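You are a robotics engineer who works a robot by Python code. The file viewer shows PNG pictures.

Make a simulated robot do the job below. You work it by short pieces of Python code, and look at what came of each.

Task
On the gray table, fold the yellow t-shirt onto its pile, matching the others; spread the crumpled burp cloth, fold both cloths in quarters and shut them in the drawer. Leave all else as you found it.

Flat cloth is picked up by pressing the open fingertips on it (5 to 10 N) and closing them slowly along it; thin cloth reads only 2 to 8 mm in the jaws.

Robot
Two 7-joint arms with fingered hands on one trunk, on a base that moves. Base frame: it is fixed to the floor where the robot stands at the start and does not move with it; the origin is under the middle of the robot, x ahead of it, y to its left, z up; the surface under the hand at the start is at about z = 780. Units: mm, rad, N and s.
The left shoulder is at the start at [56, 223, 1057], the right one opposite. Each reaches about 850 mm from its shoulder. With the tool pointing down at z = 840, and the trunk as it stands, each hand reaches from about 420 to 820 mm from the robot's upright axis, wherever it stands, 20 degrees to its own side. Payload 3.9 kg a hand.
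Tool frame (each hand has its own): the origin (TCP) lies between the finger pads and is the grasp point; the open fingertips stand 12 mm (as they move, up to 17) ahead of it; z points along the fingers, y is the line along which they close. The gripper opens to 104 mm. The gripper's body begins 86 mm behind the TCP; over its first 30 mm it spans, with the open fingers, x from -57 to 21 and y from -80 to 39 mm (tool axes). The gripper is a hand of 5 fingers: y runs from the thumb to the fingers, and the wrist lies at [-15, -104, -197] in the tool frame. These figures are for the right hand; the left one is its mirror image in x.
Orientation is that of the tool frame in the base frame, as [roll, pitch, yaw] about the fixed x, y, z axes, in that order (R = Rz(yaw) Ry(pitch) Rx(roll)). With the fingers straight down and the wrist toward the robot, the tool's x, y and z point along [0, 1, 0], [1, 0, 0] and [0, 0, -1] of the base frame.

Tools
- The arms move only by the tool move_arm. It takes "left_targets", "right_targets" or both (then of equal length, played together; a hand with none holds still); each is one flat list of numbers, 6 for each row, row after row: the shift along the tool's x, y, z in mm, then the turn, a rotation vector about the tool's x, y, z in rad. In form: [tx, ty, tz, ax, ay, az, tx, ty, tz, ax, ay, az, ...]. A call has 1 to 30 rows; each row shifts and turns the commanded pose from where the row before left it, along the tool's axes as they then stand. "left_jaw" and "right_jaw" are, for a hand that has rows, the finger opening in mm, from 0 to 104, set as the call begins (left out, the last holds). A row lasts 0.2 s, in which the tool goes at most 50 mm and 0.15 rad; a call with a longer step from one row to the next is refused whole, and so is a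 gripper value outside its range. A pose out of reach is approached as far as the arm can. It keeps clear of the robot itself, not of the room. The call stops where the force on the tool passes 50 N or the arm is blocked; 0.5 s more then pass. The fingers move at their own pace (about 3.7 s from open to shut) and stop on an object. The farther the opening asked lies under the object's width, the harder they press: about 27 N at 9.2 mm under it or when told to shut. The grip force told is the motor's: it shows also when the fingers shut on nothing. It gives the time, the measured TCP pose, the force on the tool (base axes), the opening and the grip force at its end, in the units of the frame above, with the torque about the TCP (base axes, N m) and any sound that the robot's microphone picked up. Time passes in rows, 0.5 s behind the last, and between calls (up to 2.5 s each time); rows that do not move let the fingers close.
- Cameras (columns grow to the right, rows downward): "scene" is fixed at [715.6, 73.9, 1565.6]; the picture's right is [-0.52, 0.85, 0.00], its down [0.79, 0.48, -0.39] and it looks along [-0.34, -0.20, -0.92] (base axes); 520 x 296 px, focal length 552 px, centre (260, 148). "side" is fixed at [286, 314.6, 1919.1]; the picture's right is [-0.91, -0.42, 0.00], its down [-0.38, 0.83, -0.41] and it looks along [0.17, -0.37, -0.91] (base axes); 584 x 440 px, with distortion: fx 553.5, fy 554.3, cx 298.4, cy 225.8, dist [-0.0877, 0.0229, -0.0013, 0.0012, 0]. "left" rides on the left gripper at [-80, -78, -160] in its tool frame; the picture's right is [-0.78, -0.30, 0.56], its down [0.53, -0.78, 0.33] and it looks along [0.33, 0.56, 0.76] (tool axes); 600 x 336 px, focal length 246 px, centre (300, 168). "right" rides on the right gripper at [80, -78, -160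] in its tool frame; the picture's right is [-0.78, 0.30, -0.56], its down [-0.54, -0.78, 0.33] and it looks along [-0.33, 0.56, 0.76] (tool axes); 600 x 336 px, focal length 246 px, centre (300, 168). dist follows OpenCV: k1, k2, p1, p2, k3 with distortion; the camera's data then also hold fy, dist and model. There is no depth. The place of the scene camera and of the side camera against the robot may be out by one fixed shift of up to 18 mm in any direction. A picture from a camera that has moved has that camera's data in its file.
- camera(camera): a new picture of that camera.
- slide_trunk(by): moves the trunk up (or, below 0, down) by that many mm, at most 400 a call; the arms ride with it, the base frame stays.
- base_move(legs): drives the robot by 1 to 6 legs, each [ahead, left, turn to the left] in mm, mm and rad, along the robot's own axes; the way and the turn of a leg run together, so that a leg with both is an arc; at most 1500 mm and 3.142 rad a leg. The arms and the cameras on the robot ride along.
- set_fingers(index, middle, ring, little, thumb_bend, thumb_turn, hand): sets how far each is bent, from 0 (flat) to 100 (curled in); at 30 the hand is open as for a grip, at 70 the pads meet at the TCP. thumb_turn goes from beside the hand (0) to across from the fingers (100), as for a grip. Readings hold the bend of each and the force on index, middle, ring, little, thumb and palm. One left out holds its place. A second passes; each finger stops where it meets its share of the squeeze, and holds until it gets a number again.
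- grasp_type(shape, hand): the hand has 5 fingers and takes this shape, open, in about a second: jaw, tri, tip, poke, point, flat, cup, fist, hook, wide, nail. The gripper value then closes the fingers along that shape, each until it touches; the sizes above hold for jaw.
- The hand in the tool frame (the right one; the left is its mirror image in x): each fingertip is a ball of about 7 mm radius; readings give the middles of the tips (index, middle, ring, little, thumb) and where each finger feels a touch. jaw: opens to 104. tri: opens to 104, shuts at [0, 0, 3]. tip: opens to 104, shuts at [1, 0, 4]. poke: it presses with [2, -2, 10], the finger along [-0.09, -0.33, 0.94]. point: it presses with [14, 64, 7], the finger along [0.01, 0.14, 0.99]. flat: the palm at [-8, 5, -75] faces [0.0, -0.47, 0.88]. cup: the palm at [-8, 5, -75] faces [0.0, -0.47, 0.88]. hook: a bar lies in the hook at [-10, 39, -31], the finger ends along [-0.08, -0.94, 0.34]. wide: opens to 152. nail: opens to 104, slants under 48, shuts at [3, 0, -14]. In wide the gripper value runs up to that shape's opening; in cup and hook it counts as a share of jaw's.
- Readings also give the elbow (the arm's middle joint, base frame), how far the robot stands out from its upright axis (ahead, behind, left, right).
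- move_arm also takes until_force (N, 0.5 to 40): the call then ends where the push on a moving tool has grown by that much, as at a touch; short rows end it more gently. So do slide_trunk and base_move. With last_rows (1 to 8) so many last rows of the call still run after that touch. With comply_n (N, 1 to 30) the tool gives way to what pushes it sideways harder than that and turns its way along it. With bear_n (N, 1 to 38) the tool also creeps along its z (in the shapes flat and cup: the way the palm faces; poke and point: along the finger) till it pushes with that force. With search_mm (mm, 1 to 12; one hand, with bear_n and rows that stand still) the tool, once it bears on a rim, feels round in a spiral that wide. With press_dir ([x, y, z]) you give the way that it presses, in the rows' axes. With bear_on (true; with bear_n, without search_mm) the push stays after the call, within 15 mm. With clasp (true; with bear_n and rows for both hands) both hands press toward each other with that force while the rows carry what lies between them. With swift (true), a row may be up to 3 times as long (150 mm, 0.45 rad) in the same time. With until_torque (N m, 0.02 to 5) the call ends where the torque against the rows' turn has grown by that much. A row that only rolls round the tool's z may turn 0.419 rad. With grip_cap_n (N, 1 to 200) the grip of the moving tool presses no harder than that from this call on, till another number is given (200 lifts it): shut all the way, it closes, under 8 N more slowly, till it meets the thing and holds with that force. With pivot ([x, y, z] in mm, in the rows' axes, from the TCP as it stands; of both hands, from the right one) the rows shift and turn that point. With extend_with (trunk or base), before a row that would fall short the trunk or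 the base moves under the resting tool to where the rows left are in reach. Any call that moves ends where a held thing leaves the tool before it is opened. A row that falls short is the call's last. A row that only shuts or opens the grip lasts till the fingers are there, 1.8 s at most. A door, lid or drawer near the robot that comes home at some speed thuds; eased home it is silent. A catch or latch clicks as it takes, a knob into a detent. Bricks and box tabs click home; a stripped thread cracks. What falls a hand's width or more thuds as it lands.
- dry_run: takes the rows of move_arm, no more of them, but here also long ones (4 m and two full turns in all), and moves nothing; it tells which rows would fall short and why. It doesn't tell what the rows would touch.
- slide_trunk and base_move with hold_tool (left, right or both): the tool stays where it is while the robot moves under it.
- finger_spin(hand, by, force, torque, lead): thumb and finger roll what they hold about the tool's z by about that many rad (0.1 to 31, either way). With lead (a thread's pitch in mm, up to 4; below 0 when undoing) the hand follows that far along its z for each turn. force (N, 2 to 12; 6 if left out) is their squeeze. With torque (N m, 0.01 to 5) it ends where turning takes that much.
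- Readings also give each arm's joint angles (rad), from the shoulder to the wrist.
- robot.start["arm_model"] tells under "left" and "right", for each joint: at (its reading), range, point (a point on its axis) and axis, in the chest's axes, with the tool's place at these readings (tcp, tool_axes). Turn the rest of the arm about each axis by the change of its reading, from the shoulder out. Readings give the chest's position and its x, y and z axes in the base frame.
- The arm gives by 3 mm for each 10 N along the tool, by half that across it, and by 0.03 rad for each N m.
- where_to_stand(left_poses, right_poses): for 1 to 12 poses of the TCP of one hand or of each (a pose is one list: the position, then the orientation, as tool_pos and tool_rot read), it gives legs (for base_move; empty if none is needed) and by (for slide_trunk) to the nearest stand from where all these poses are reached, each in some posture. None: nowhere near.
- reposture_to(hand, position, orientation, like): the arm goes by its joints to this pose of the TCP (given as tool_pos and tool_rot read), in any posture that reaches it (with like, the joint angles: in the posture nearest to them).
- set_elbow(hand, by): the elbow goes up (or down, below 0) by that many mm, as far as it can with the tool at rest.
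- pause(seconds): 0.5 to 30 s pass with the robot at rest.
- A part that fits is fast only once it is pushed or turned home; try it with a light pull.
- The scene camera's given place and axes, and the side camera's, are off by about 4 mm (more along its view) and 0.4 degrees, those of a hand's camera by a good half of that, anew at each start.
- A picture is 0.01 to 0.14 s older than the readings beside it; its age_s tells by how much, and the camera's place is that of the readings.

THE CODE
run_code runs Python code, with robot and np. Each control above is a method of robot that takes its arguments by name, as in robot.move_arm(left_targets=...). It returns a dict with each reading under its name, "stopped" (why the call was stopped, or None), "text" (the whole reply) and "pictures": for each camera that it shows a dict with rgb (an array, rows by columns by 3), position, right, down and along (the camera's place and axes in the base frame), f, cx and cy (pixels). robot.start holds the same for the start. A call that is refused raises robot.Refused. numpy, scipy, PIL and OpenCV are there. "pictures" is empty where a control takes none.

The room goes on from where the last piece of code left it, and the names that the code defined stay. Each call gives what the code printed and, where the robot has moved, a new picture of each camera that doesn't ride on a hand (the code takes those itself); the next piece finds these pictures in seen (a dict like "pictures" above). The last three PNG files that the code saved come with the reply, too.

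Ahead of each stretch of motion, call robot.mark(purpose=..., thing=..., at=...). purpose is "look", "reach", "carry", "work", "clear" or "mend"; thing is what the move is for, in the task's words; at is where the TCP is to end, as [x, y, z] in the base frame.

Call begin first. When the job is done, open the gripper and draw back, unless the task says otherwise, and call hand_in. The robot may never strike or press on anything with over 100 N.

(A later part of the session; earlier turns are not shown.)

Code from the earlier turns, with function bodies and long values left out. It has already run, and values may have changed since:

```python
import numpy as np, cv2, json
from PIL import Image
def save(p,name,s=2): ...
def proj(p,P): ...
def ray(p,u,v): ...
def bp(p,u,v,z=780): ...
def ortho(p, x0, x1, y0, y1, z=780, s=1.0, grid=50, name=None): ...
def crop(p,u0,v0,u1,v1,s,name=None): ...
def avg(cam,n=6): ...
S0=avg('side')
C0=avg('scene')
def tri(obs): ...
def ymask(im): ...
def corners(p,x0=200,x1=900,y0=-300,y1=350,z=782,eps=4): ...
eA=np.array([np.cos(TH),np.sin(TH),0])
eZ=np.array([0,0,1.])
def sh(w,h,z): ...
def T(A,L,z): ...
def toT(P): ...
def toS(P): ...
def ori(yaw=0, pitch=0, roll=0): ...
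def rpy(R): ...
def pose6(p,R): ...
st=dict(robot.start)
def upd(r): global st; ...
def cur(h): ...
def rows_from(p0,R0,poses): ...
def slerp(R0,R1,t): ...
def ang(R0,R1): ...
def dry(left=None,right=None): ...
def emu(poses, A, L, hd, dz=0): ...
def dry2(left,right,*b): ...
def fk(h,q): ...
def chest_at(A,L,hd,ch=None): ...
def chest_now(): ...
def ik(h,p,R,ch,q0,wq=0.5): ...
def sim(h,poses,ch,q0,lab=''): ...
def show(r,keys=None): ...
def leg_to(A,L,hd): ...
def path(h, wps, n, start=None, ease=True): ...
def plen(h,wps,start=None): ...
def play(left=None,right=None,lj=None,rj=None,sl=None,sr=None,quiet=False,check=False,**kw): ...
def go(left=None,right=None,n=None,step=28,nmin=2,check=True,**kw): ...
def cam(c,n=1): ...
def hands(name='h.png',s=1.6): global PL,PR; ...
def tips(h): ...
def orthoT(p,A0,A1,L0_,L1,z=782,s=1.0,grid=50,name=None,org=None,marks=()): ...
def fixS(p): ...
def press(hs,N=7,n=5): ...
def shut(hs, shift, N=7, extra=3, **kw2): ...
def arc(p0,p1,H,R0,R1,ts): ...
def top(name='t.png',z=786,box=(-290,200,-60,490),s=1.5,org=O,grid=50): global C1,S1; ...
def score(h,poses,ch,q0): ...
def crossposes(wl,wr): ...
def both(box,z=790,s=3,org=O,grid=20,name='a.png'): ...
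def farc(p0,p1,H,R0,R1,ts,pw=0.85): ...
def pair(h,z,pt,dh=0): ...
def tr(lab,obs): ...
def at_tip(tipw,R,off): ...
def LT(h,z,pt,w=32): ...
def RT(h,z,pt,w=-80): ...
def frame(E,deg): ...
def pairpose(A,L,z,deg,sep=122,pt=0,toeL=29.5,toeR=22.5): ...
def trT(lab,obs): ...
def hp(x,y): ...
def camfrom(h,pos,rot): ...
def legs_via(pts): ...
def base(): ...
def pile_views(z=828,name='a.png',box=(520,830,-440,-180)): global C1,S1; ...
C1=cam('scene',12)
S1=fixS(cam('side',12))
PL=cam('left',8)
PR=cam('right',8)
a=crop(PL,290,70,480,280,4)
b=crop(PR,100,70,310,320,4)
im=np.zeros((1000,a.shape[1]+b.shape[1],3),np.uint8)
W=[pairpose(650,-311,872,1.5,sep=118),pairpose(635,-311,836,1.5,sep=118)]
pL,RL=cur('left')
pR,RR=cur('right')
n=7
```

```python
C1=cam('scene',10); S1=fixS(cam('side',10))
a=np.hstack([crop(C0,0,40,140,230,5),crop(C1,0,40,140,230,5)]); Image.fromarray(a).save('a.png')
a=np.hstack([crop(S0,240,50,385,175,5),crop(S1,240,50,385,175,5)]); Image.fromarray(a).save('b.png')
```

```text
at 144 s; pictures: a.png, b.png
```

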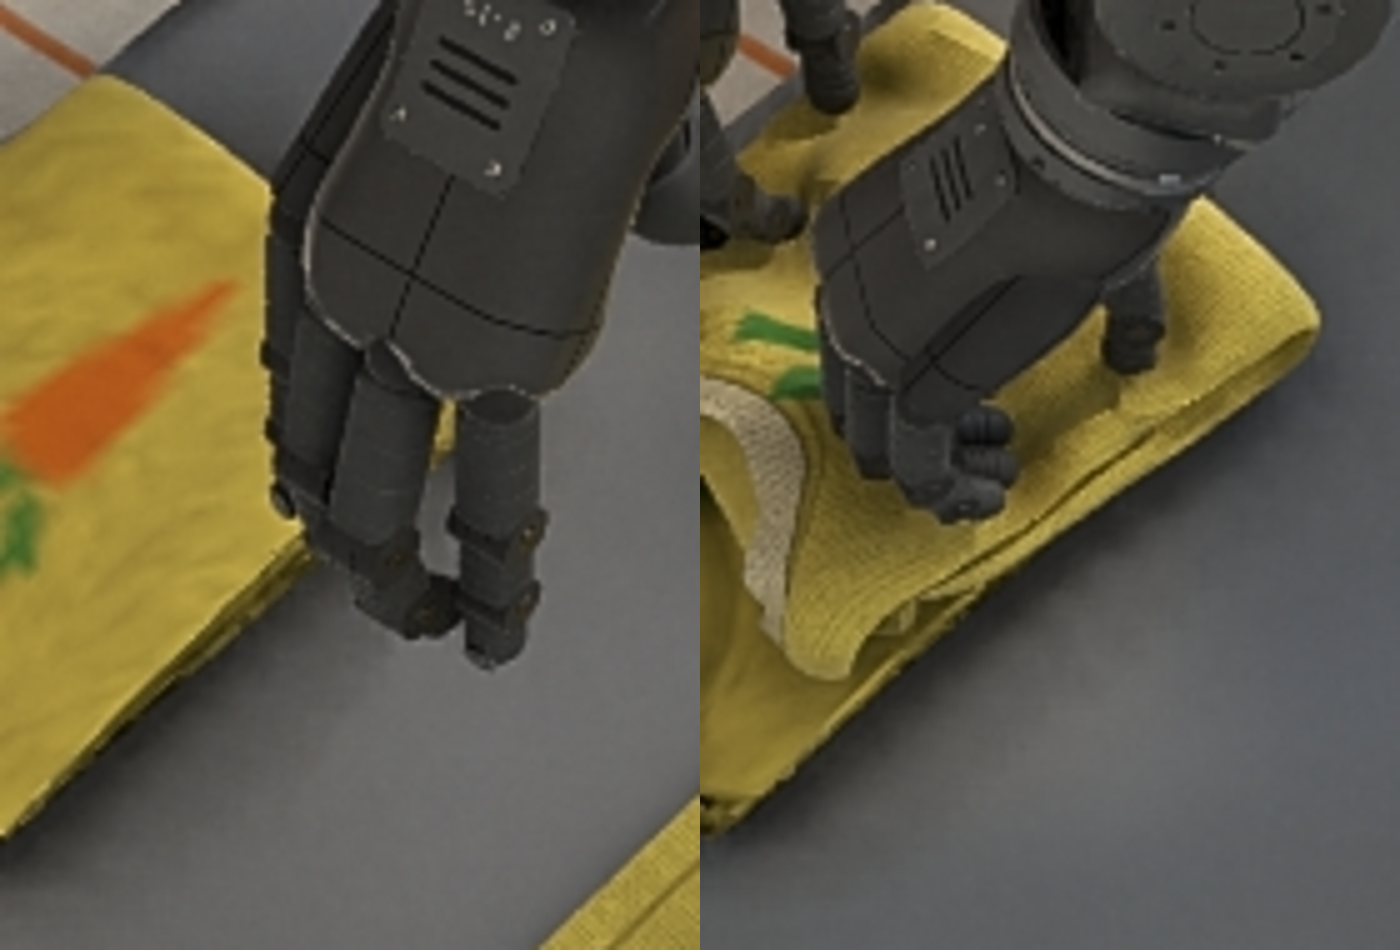

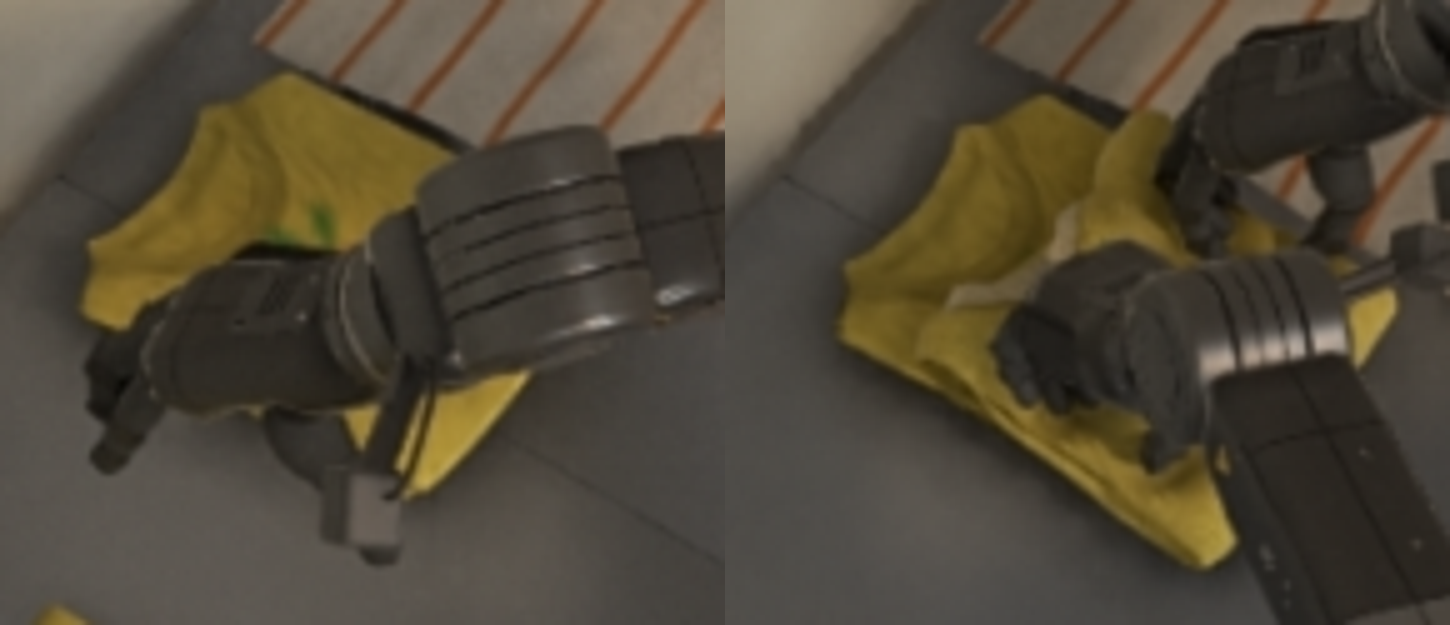

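```python
def ep(A,z,pt=45,toe=15,L=-309,sep=116): return (T(A,L+sep/2,z),ori(1.5-toe,pt)),(T(A,L-sep/2,z),ori(1.5+toe,pt))
for pt,toe in((45,15),(40,20),(45,25),(35,20)):
    W=[ep(570,865,10,22),ep(515,850,pt-8,toe),ep(515,825,pt,toe),ep(545,820,pt,toe),ep(620,920,pt,toe),ep(740,1015,pt,toe),ep(575,835,pt,toe)]
    print(pt,toe); r=dry2([w[0] for w in W],[w[1] for w in W])
W=[ep(570,865,10,22),ep(515,850,37),ep(515,825),ep(545,820),ep(620,920),ep(740,1015),ep(575,835)]
q=sim('left',[w[0] for w in W],chest_now(),st['left_joint angles']); q=sim('right',[w[1] for w in W],chest_now(),st['right_joint angles'])
```

```text
45 15
() every row is in reach
40 20
() every row is in reach
45 25
() every row is in reach
35 20
() every row is in reach
 l [ 570. -251.  865.] q [ 1.84  1.   -1.76  1.92  1.18 -0.72  0.58] err 0 0.00 elb [ 210.   -3. 1073.] wr [ 447. -189. 1041.]
 l [ 515. -251.  850.] q [ 1.3   1.28 -1.52  2.29 -0.12 -0.62  1.51] err 0 0.00 elb [ 116.   23. 1008.] wr [ 322. -189.  945.]
 l [ 515. -251.  825.] q [ 1.05  1.26 -1.44  2.23 -0.64 -0.62  1.85] err 0 0.00 elb [108.  19. 981.] wr [ 311. -187.  891.]
 l [ 545. -251.  820.] q [ 1.09  1.18 -1.43  2.13 -0.6  -0.58  1.83] err 0 0.00 elb [130.  13. 971.] wr [ 341. -187.  886.]
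 l [ 620. -251.  920.] q [ 1.49  1.08 -1.51  2.01 -0.04 -0.52  1.51] err 0 0.00 elb [ 184.    6. 1016.] wr [ 416. -187.  986.]
 l [ 740. -251. 1015.] q [ 1.88  0.78 -1.71  1.53  0.44 -0.34  1.27] err 0 0.00 elb [ 270.  -42. 1088.] wr [ 536. -187. 1081.]
 l [ 575. -251.  835.] q [ 1.1   1.12 -1.36  2.06 -0.45 -0.54  1.7 ] err 0 0.00 elb [147.   7. 965.] wr [ 371. -187.  901.]
 r [ 570. -367.  865.] q [ 1.96  0.2  -1.87  1.77  0.88 -1.16  1.59] err 0 0.00 elb [ 464. -727. 1123.] wr [ 450. -435. 1041.]
 r [ 515. -367.  850.] q [ 1.85  0.02 -2.05  2.03  0.29 -1.71  2.12] err 0 0.00 elb [ 463. -669. 1086.] wr [ 326. -439.  945.]
 r [ 515. -367.  825.] q [ 1.78 -0.05 -2.18  1.98  0.12 -1.82  2.22] err 0 0.00 elb [ 459. -649. 1059.] wr [ 315. -442.  891.]
 r [ 545. -367.  820.] q [ 1.78 -0.02 -2.2   1.91  0.1  -1.72  2.22] err 0 0.00 elb [ 462. -659. 1061.] wr [ 345. -442.  886.]
 r [ 620. -367.  920.] q [ 2.    0.12 -2.08  1.85  0.24 -1.45  2.08] err 0 0.00 elb [ 460. -704. 1133.] wr [ 420. -442.  986.]
 r [ 740. -367. 1015.] q [ 2.11  0.16 -2.02  1.47  0.4  -1.02  1.86] err 0 0.00 elb [ 451. -718. 1168.] wr [ 540. -442. 1081.]
 r [ 575. -367.  835.] q [ 1.82  0.03 -2.17  1.87  0.1  -1.62  2.19] err 0 0.00 elb [ 465. -675. 1073.] wr [ 375. -442.  901.]
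at 146 s; pictures: scene, side
```

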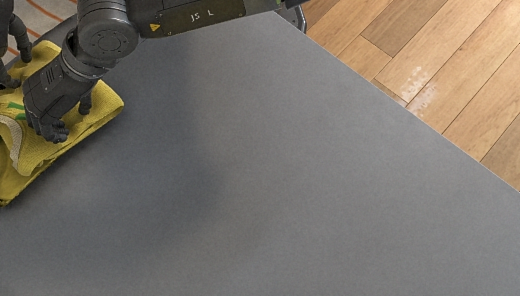

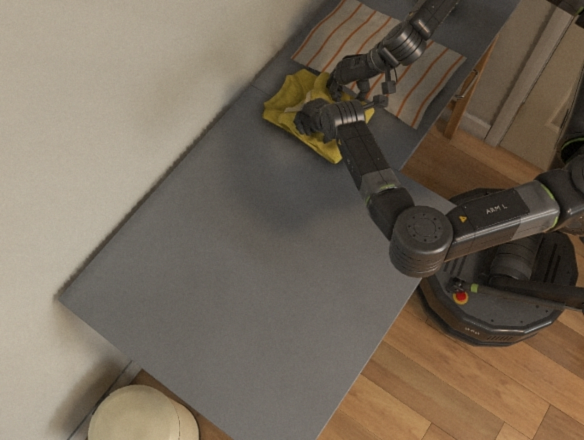

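```python
robot.mark(purpose='mend',thing='yellow t-shirt',at=T(545,-367,820).tolist())
W=[ep(592,860,4,24),ep(545,868,22,20),ep(512,850,40,15),ep(512,828,45,15)]
r=go(left=[w[0] for w in W],right=[w[1] for w in W],step=26,lj=48,rj=48)
hands(); pile_views(z=826,box=(470,800,-440,-180))
for h in('left','right'): print([toT(t).round() for t in tips(h)])
```

```text
t 149.6 stopped: None
  left T [ 511.8 -250.   827.4] S [ -16.7 -155.8] rot [2.356, -0.002, 1.153] F [-0.2, -0.1, -0.1] w 47.6 gf 0.0 ff [0.0, 0.1, 0.1, 0.0, 0.0, 0.0] elb [103.  19. 982.]
  right T [ 512.2 -366.6  828. ] S [ -16.3 -272.3] rot [2.36, -0.001, 1.677] F [-0.5, 0.6, 0.2] w 48.9 gf 0.0 ff [0.1, 0.0, 0.0, 0.0, 0.0, 0.1] elb [ 461. -659. 1047.]
   left joints allow a turn about the tool's z of [4.887, -2.094]
   right joints allow a turn about the tool's z of [0.349, -2.793]
[array([ 534., -262.,  846.]), array([ 539., -246.,  846.]), array([ 540., -229.,  851.]), array([ 537., -212.,  859.]), array([ 492., -245.,  802.])]
[array([ 534., -355.,  847.]), array([ 540., -369.,  847.]), array([ 542., -387.,  850.]), array([ 539., -404.,  860.]), array([ 492., -372.,  803.])]
at 150 s; pictures: scene, side, h.png, a.png
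```

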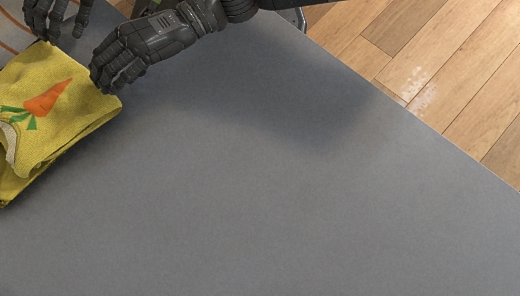

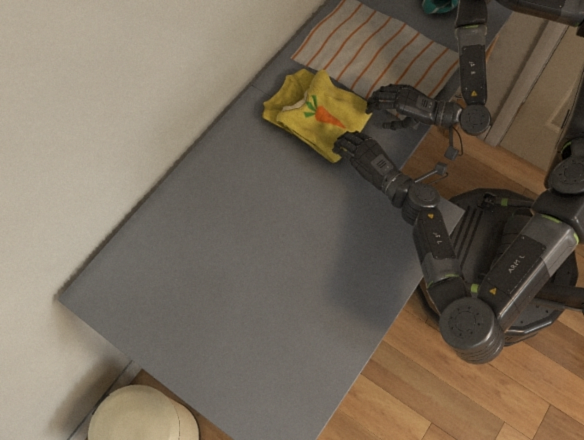

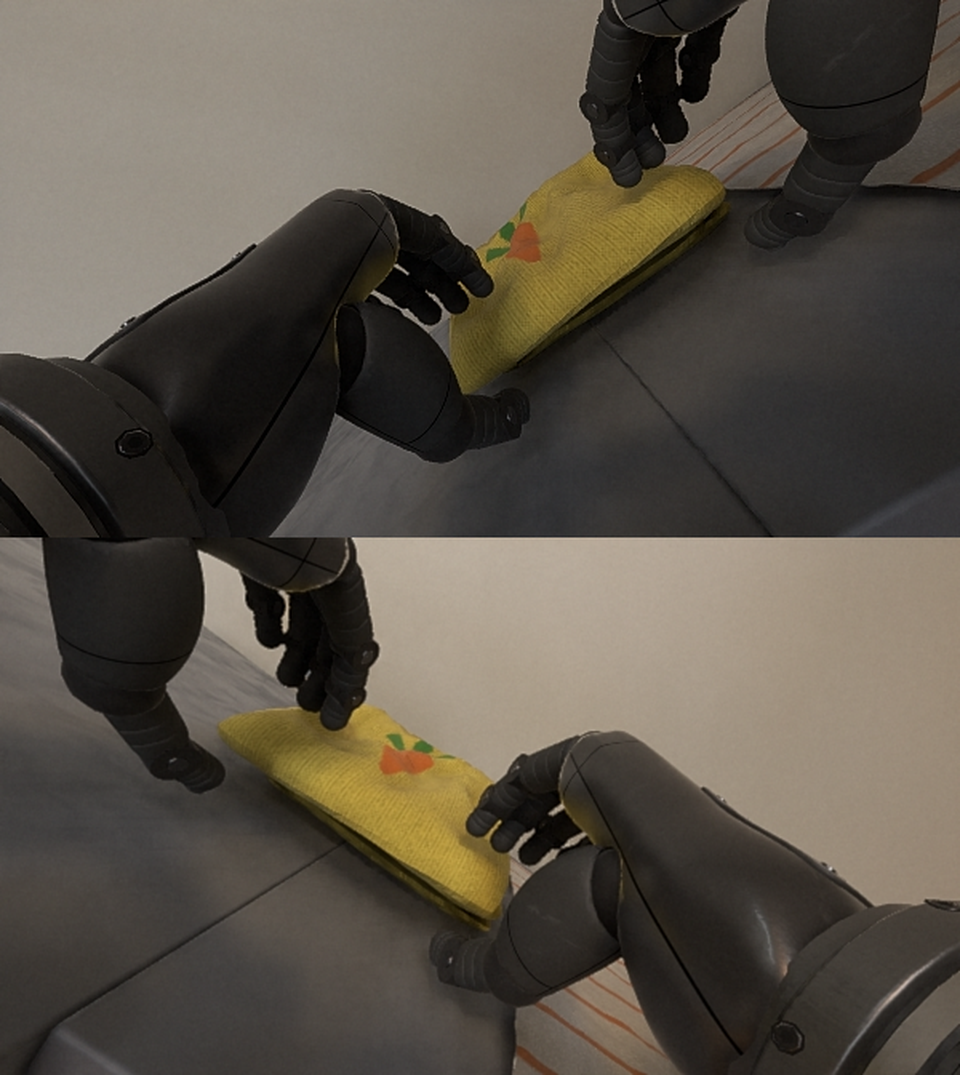

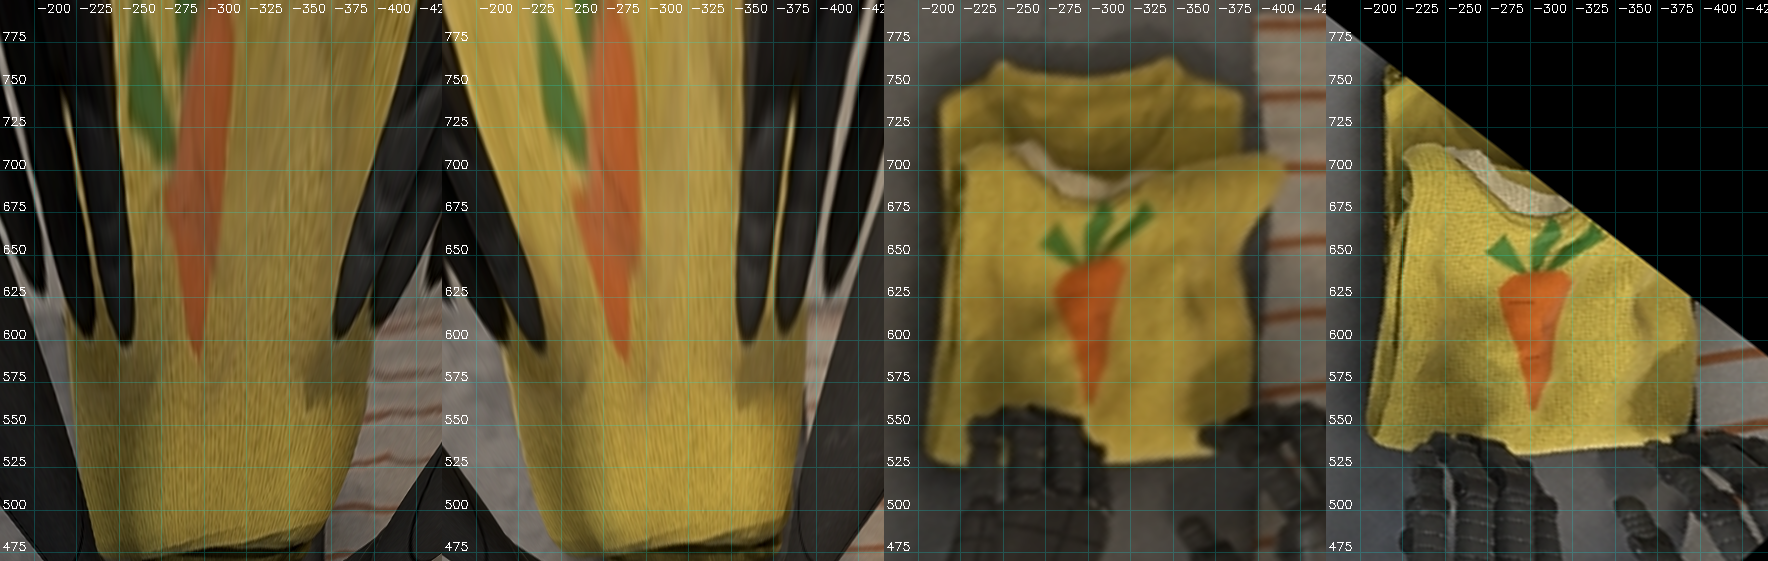

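```python
trT('left corner',[hp(468,393),hp(219,728)]); trT('right corner',[hp(725,195),hp(495,917)]); trT('seam',[hp(603,338),hp(346,843)])
trT('pile right',[hp(728,215),hp(487,930)])
a=crop(PL,270,80,500,270,4); b=crop(PR,110,80,340,270,4); Image.fromarray(np.hstack([a,b])).save('a.png')
for L in(-250,-300,-360):
    for z in (795,800,805,810): print(L,z,(proj(PL,T(530,L,z))-[270,80]).round()*4,(proj(PR,T(530,L,z))-[110,80]).round()*4+[920,0])
```

```text
left corner [ 512.7 -226.9  811.9] [[-1.0, -1.7], [-1.5, 1.4]]
right corner [ 546.7 -396.3  805.5] [[-1.1, -1.2], [-0.9, 1.2]]
seam [ 547.7 -299.4  782.5] [[-2.9, -6.2], [-5.4, 4.3]]
pile right [ 574.7 -405.3  784.1] [[-1.3, -1.5], [-1.1, 1.5]]
-250 795 [220. 616.] [1132.  296.]
-250 800 [208. 596.] [1144.  280.]
-250 805 [192. 580.] [1156.  260.]
-250 810 [180. 564.] [1168.  240.]
-300 795 [408. 480.] [1324.  440.]
-300 800 [396. 464.] [1336.  420.]
-300 805 [384. 444.] [1352.  404.]
-300 810 [368. 428.] [1364.  384.]
-360 795 [652. 312.] [1552.  604.]
-360 800 [640. 292.] [1564.  588.]
-360 805 [624. 272.] [1576.  568.]
-360 810 [612. 252.] [1592.  552.]
at 150 s; pictures: a.png
```

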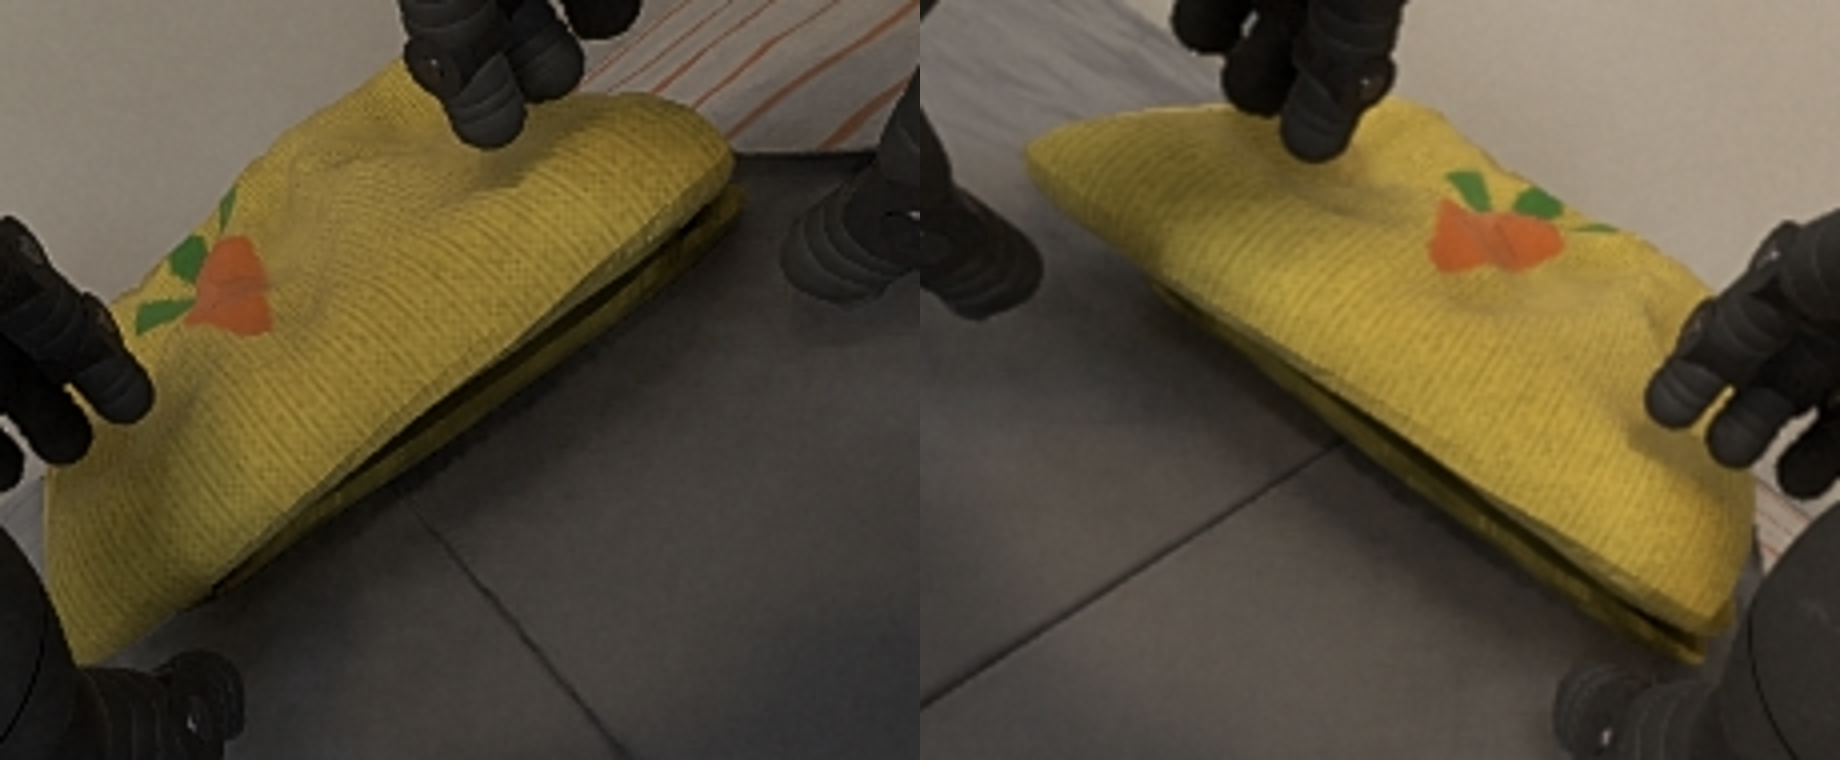

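```python
def ep2(A,z,pt=45,toe=15,L=-307,sep=116,dA=3): return (T(A-dA,L+sep/2,z),ori(1.5-toe,pt)),(T(A+dA,L-sep/2,z),ori(1.5+toe,pt))
W=[ep2(525,821),ep2(555,821)]
r=go(left=[w[0] for w in W],right=[w[1] for w in W],n=5,quiet=True)
W=[ep2(551,832)]
pl=path('left',[W[0][0]],8,ease=False); pr=path('right',[W[0][1]],8,ease=False)
r=play(pl+[pl[-1]]*3,pr+[pr[-1]]*3,lj=0,rj=0)
hands()
```

```text
t 153.7 stopped: None
  left T [ 548.3 -249.6  832.2] S [  19.7 -155.3] rot [2.356, -0.001, 1.143] F [0.0, -0.2, -0.4] w 0.0 gf 26.8 ff [0.1, 0.0, 0.0, 0.0, 0.0, 0.1] elb [129.  14. 978.]
  right T [ 554.  -365.2  831.7] S [  25.5 -270.9] rot [2.351, 0.005, 1.669] F [-0.4, 0.5, 0.3] w 0.0 gf 27.0 ff [0.1, 0.0, 0.1, 0.0, 0.0, 0.1] elb [ 465. -697. 1012.]
   left_mean force [-0.08, -0.35, -0.31]
   right_mean force [-0.31, 0.58, 0.28]
   left joints allow a turn about the tool's z of [5.061, -2.269]
   right joints allow a turn about the tool's z of [1.222, -2.793]
at 154 s; pictures: scene, side, h.png
```

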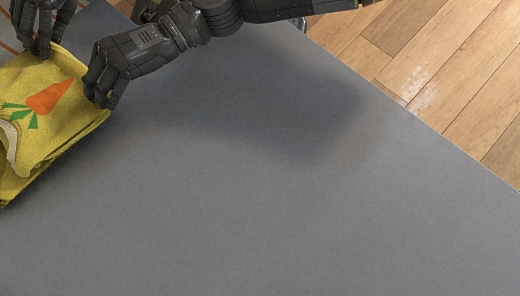

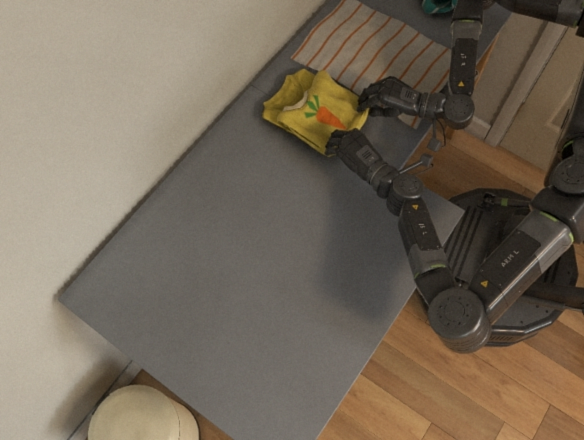

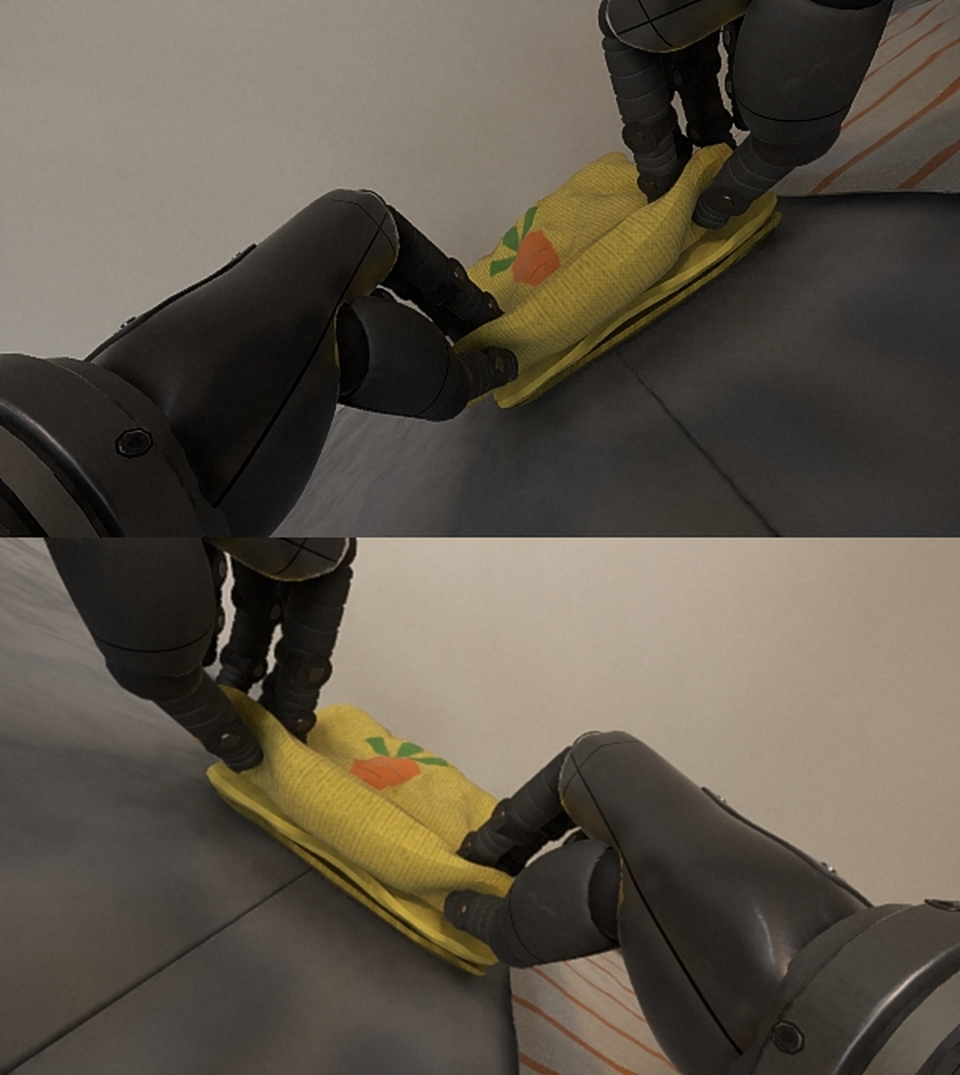

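```python
W=[ep2(570,895),ep2(610,955),ep2(655,1000),ep2(690,1018)]
r=go(left=[w[0] for w in W],right=[w[1] for w in W],n=13)
hands(); C1=cam('scene',5); S1=fixS(cam('side',5))
a=np.hstack([crop(C1,0,0,160,240,4),crop(S1,220,0,400,160,6)]); Image.fromarray(a).save('a.png')
```

```text
t 157.8 stopped: None
  left T [ 686.8 -247.7 1017.8] S [ 158.3 -153.4] rot [2.358, 0.0, 1.152] F [-0.3, -0.3, -0.9] w 0.0 gf 27.0 ff [0.0, 0.0, 0.0, 0.0, 0.0, 0.1] elb [ 230.  -15. 1076.]
  right T [ 694.1 -364.3 1017.8] S [ 165.6 -270. ] rot [2.358, 0.0, 1.679] F [-0.6, 0.9, -0.2] w 0.0 gf 26.9 ff [0.0, 0.1, 0.0, 0.0, 0.0, 0.0] elb [ 465. -742. 1118.]
   left joints allow a turn about the tool's z of [5.76, -2.618]
   right joints allow a turn about the tool's z of [2.094, -1.396]
at 158 s; pictures: scene, side, h.png, a.png
```

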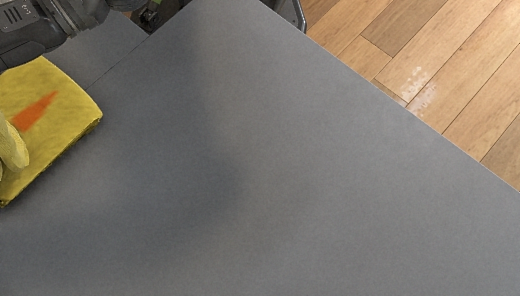

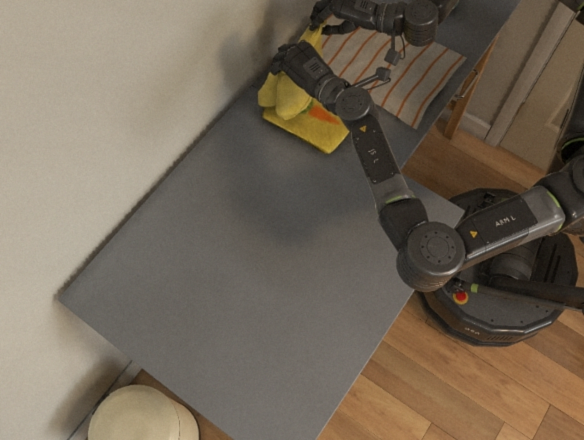

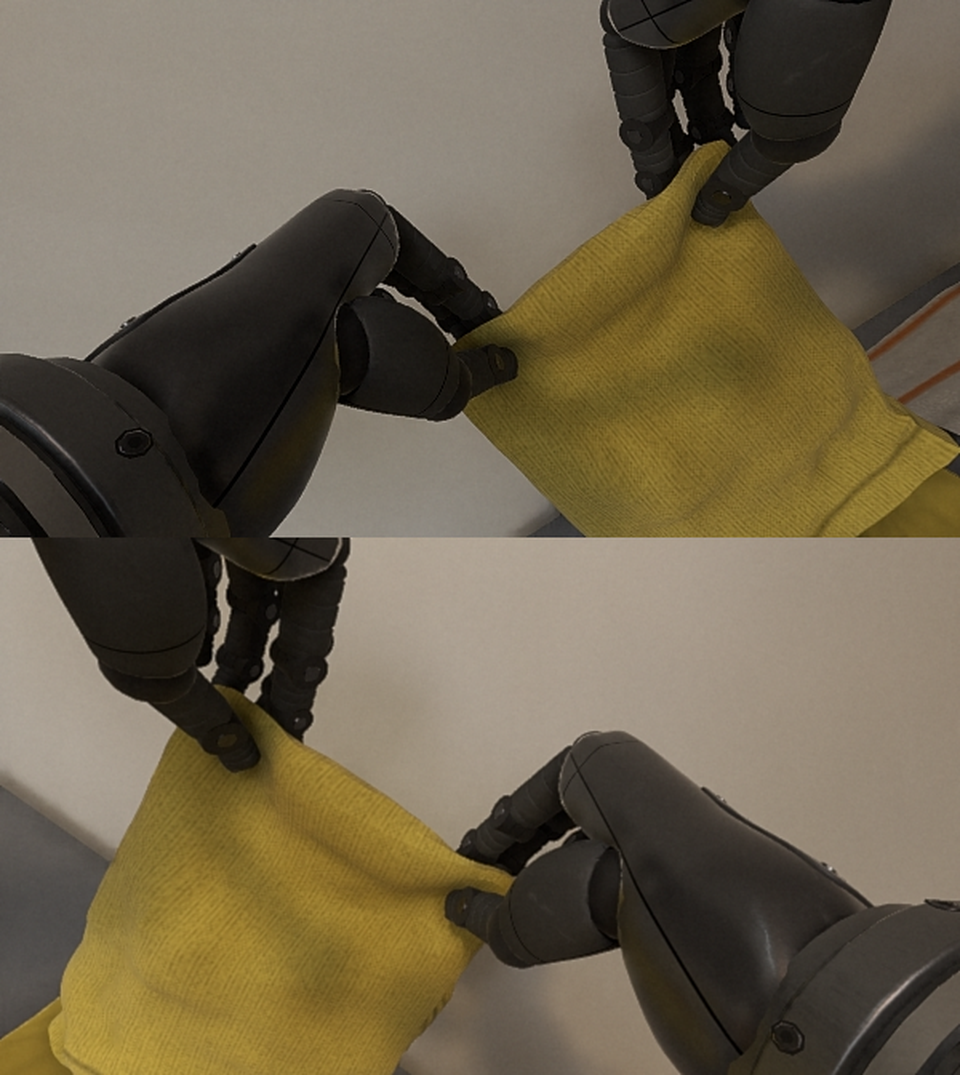

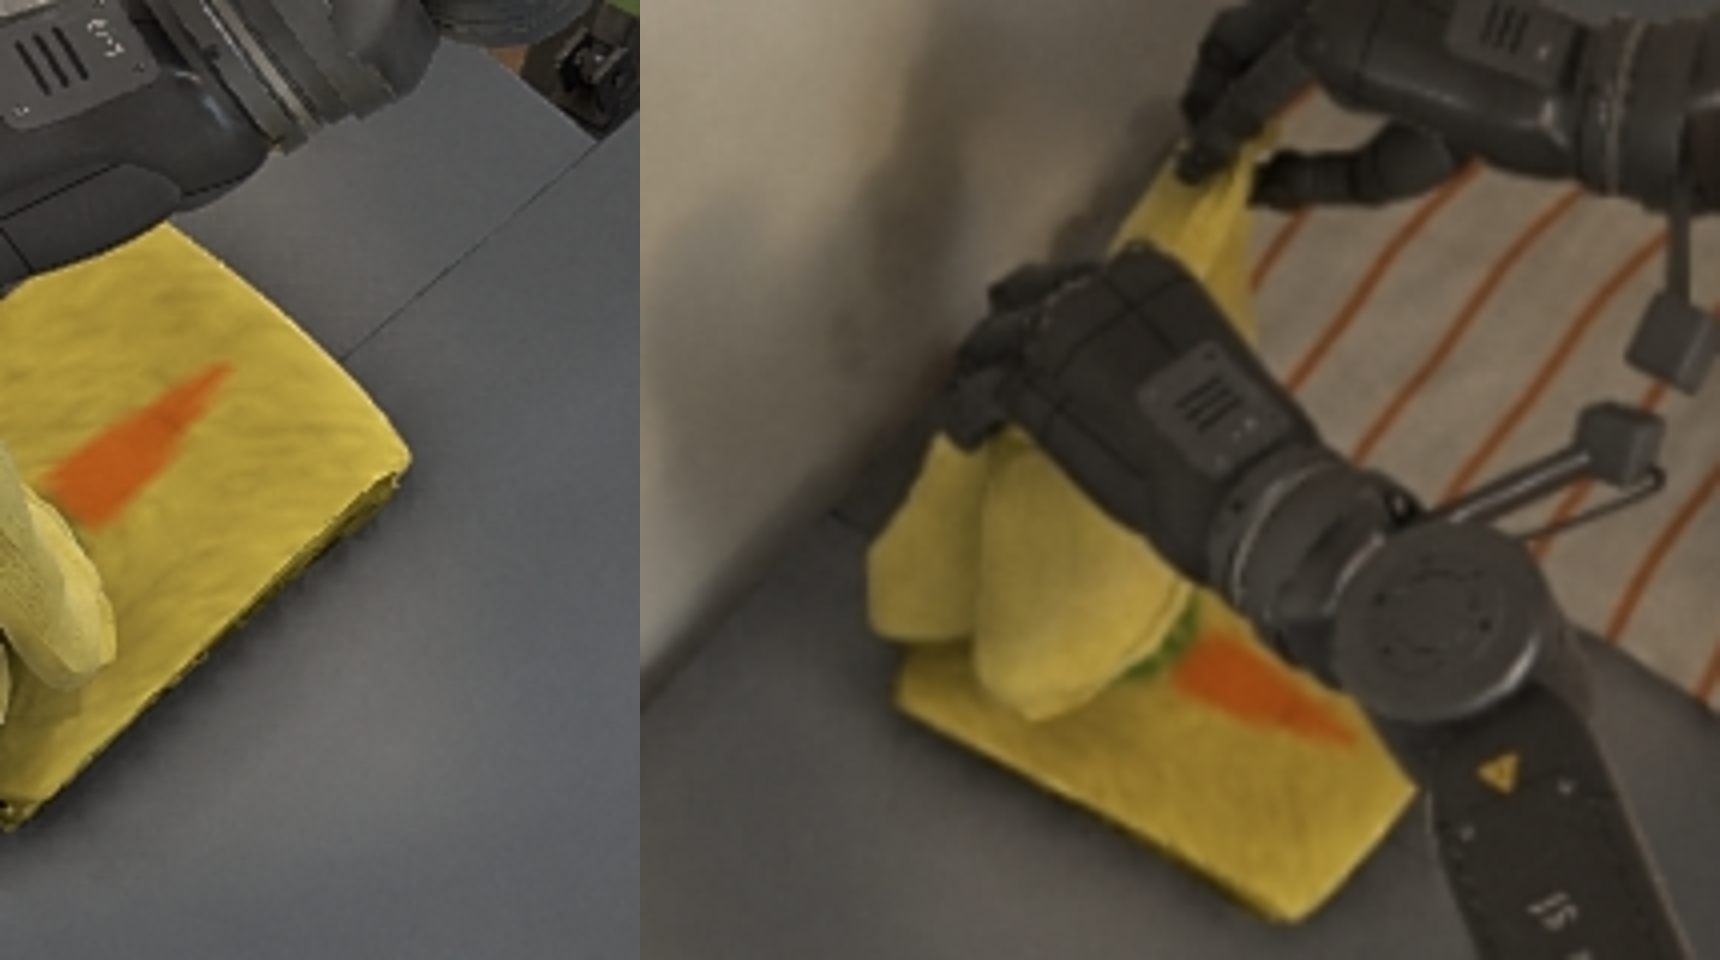

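```python
trT('hem left',[(C1,75/4,686/4),(S1,220+(1035-640)/6,718/6)])
trT('hem left2',[(C1,113/4,660/4),(S1,220+(1035-640)/6,718/6),hp(52,1055)])
for z in(820,840,860): print(z,'collar-half left',toT(bp(S1,260,106,z)).round(),'hem right',toT(bp(PL,958/1.6,450/1.6,z)).round())
ims=[orthoT(p,500,830,-440,-180,z=815,s=2,grid=25) for p in(S1,C1,C0)]
Image.fromarray(np.hstack(ims)).save('a.png')
```

```text
hem left [ 712.  -268.   778.4] [[0.9, 0.7], [0.2, -0.6]]
hem left2 [ 693.6 -247.9  807.5] [[2.0, 0.0], [1.3, 1.7], [12.2, -6.7]]
820 collar-half left [ 768. -240.  820.] hem right [ 688. -408.  820.]
840 collar-half left [ 758. -228.  840.] hem right [ 674. -399.  840.]
860 collar-half left [ 749. -217.  860.] hem right [ 659. -389.  860.]
at 158 s; pictures: a.png
```

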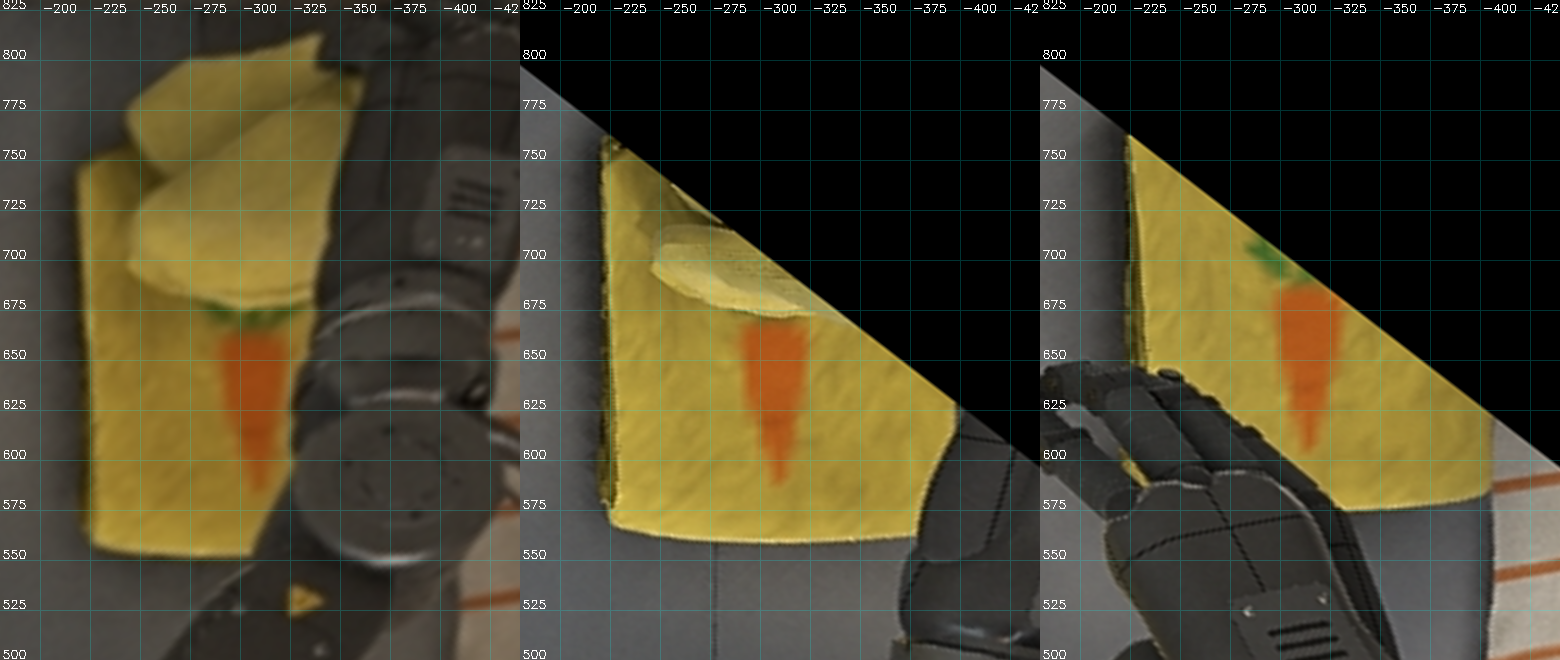

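```python
robot.mark(purpose='carry',thing='yellow t-shirt',at=T(577,-365,834).tolist())
W=[ep2(745,1018,dA=0),ep2(778,1008,dA=0),ep2(778,985,dA=0),ep2(745,962,dA=0),ep2(690,930,dA=0),ep2(635,890,dA=0),ep2(600,862,dA=0)]
r=go(left=[w[0] for w in W],right=[w[1] for w in W],n=21)
hands(); pile_views(z=828,box=(500,830,-440,-180))
```

```text
t 163.0 stopped: None
  left T [ 600.4 -249.9  862.1] S [  71.9 -155.6] rot [2.353, 0.005, 1.159] F [-0.1, -0.3, -0.3] w 0.0 gf 27.0 ff [0.1, 0.1, 0.1, 0.0, 0.0, 0.1] elb [161.   1. 961.]
  right T [ 599.7 -364.9  862.1] S [  71.2 -270.7] rot [2.358, 0.0, 1.679] F [-0.2, 0.9, -0.1] w 0.0 gf 26.7 ff [0.0, 0.0, 0.1, 0.1, 0.1, 0.0] elb [ 469. -723. 1020.]
   left joints allow a turn about the tool's z of [5.236, -2.443]
   right joints allow a turn about the tool's z of [0.873, -2.967]
at 163 s; pictures: scene, side, h.png, a.png
```

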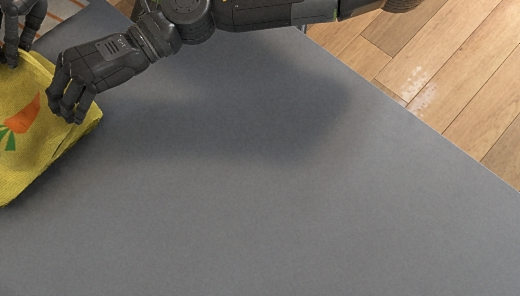

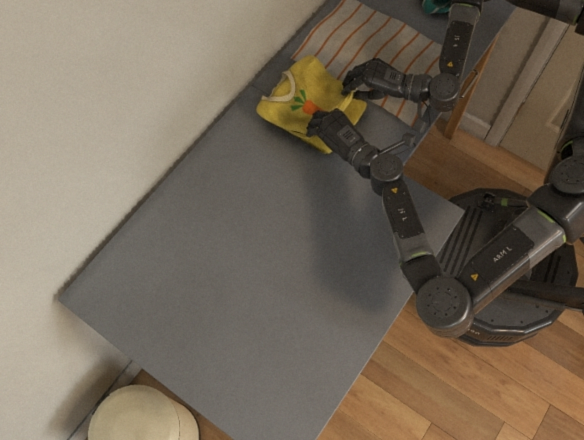

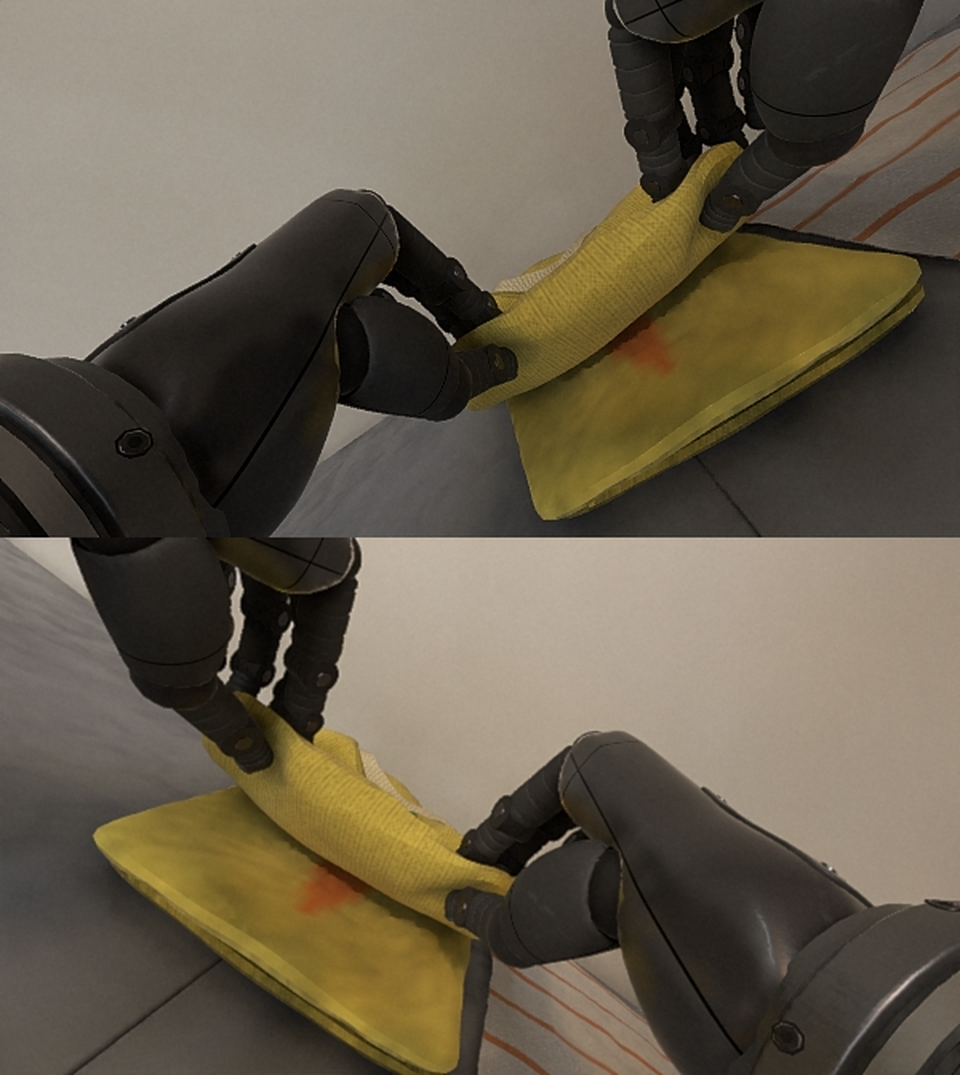

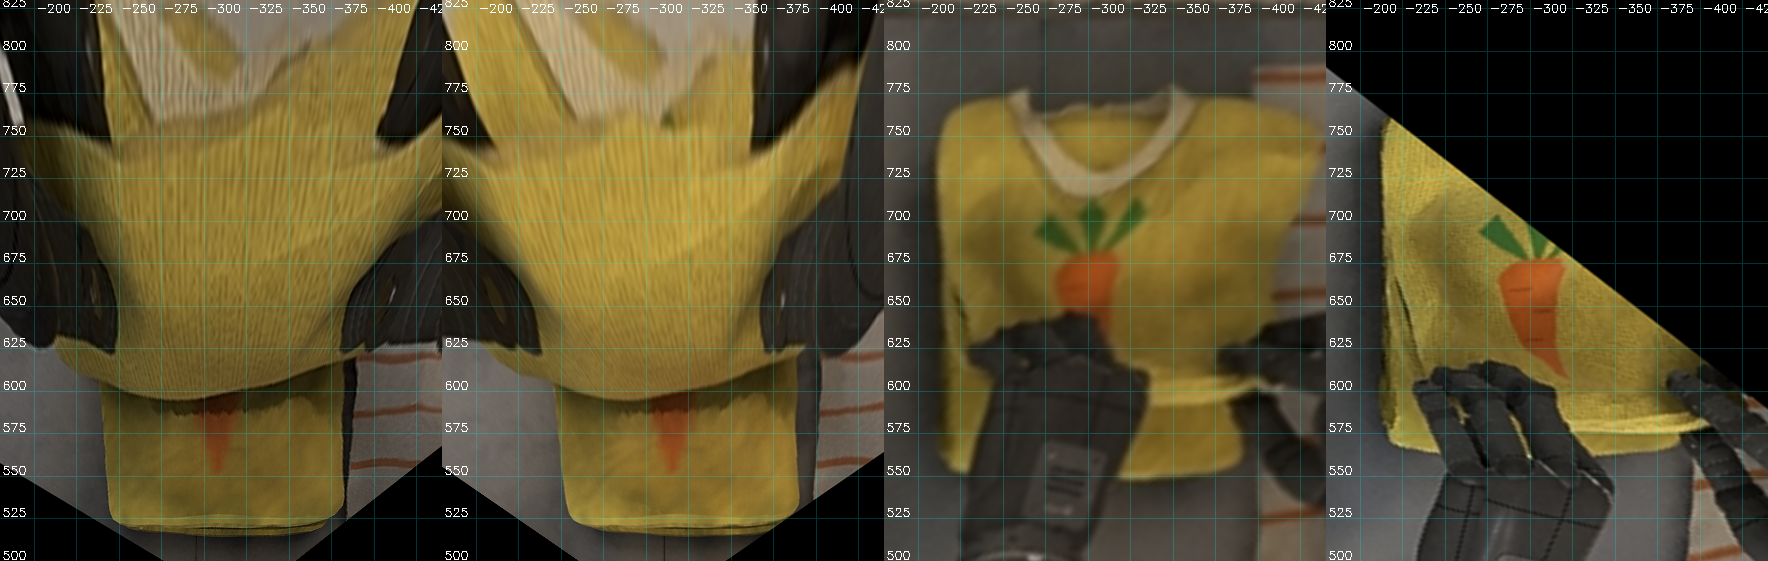

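```python
W=[ep2(585,845,dA=0),ep2(577,834,dA=0)]
r=go(left=[w[0] for w in W],right=[w[1] for w in W],n=4,quiet=True)
robot.mark(purpose='clear',thing='yellow t-shirt',at=T(520,-365,870).tolist())
# open with the thumbs sliding back level and the fingers rising
W=[ep2(574,846,dA=0)]
r=go(left=[w[0] for w in W],right=[w[1] for w in W],n=6,lj=34,rj=34,quiet=True,ease=False) if 0 else play(path('left',[W[0][0]],6,ease=False),path('right',[W[0][1]],6,ease=False),lj=34,rj=34,quiet=True)
W=[ep2(545,846,dA=0),ep2(528,856,40,dA=0),ep2(540,895,25,20,dA=0,sep=130)]
r=go(left=[w[0] for w in W],right=[w[1] for w in W],n=9)
hands(); pile_views(z=832,box=(500,830,-460,-180))
```

```text
t 169.0 stopped: None
  left T [ 540.2 -242.9  895. ] S [  11.7 -148.7] rot [2.702, -0.002, 1.069] F [0.1, 0.0, -0.4] w 34.6 gf 0.0 ff [0.1, 0.0, 0.0, 0.1, 0.0, 0.1] elb [ 142.   20. 1033.]
  right T [ 540.1 -371.8  895.7] S [  11.6 -277.5] rot [2.705, 0.003, 1.758] F [-0.5, 0.0, 0.1] w 34.6 gf 0.0 ff [0.0, 0.1, 0.0, 0.2, 0.1, 0.0] elb [ 471. -740. 1049.]
   left joints allow a turn about the tool's z of [0.175, -2.269]
   right joints allow a turn about the tool's z of [1.571, -1.222]
at 169 s; pictures: scene, side, h.png, a.png
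```

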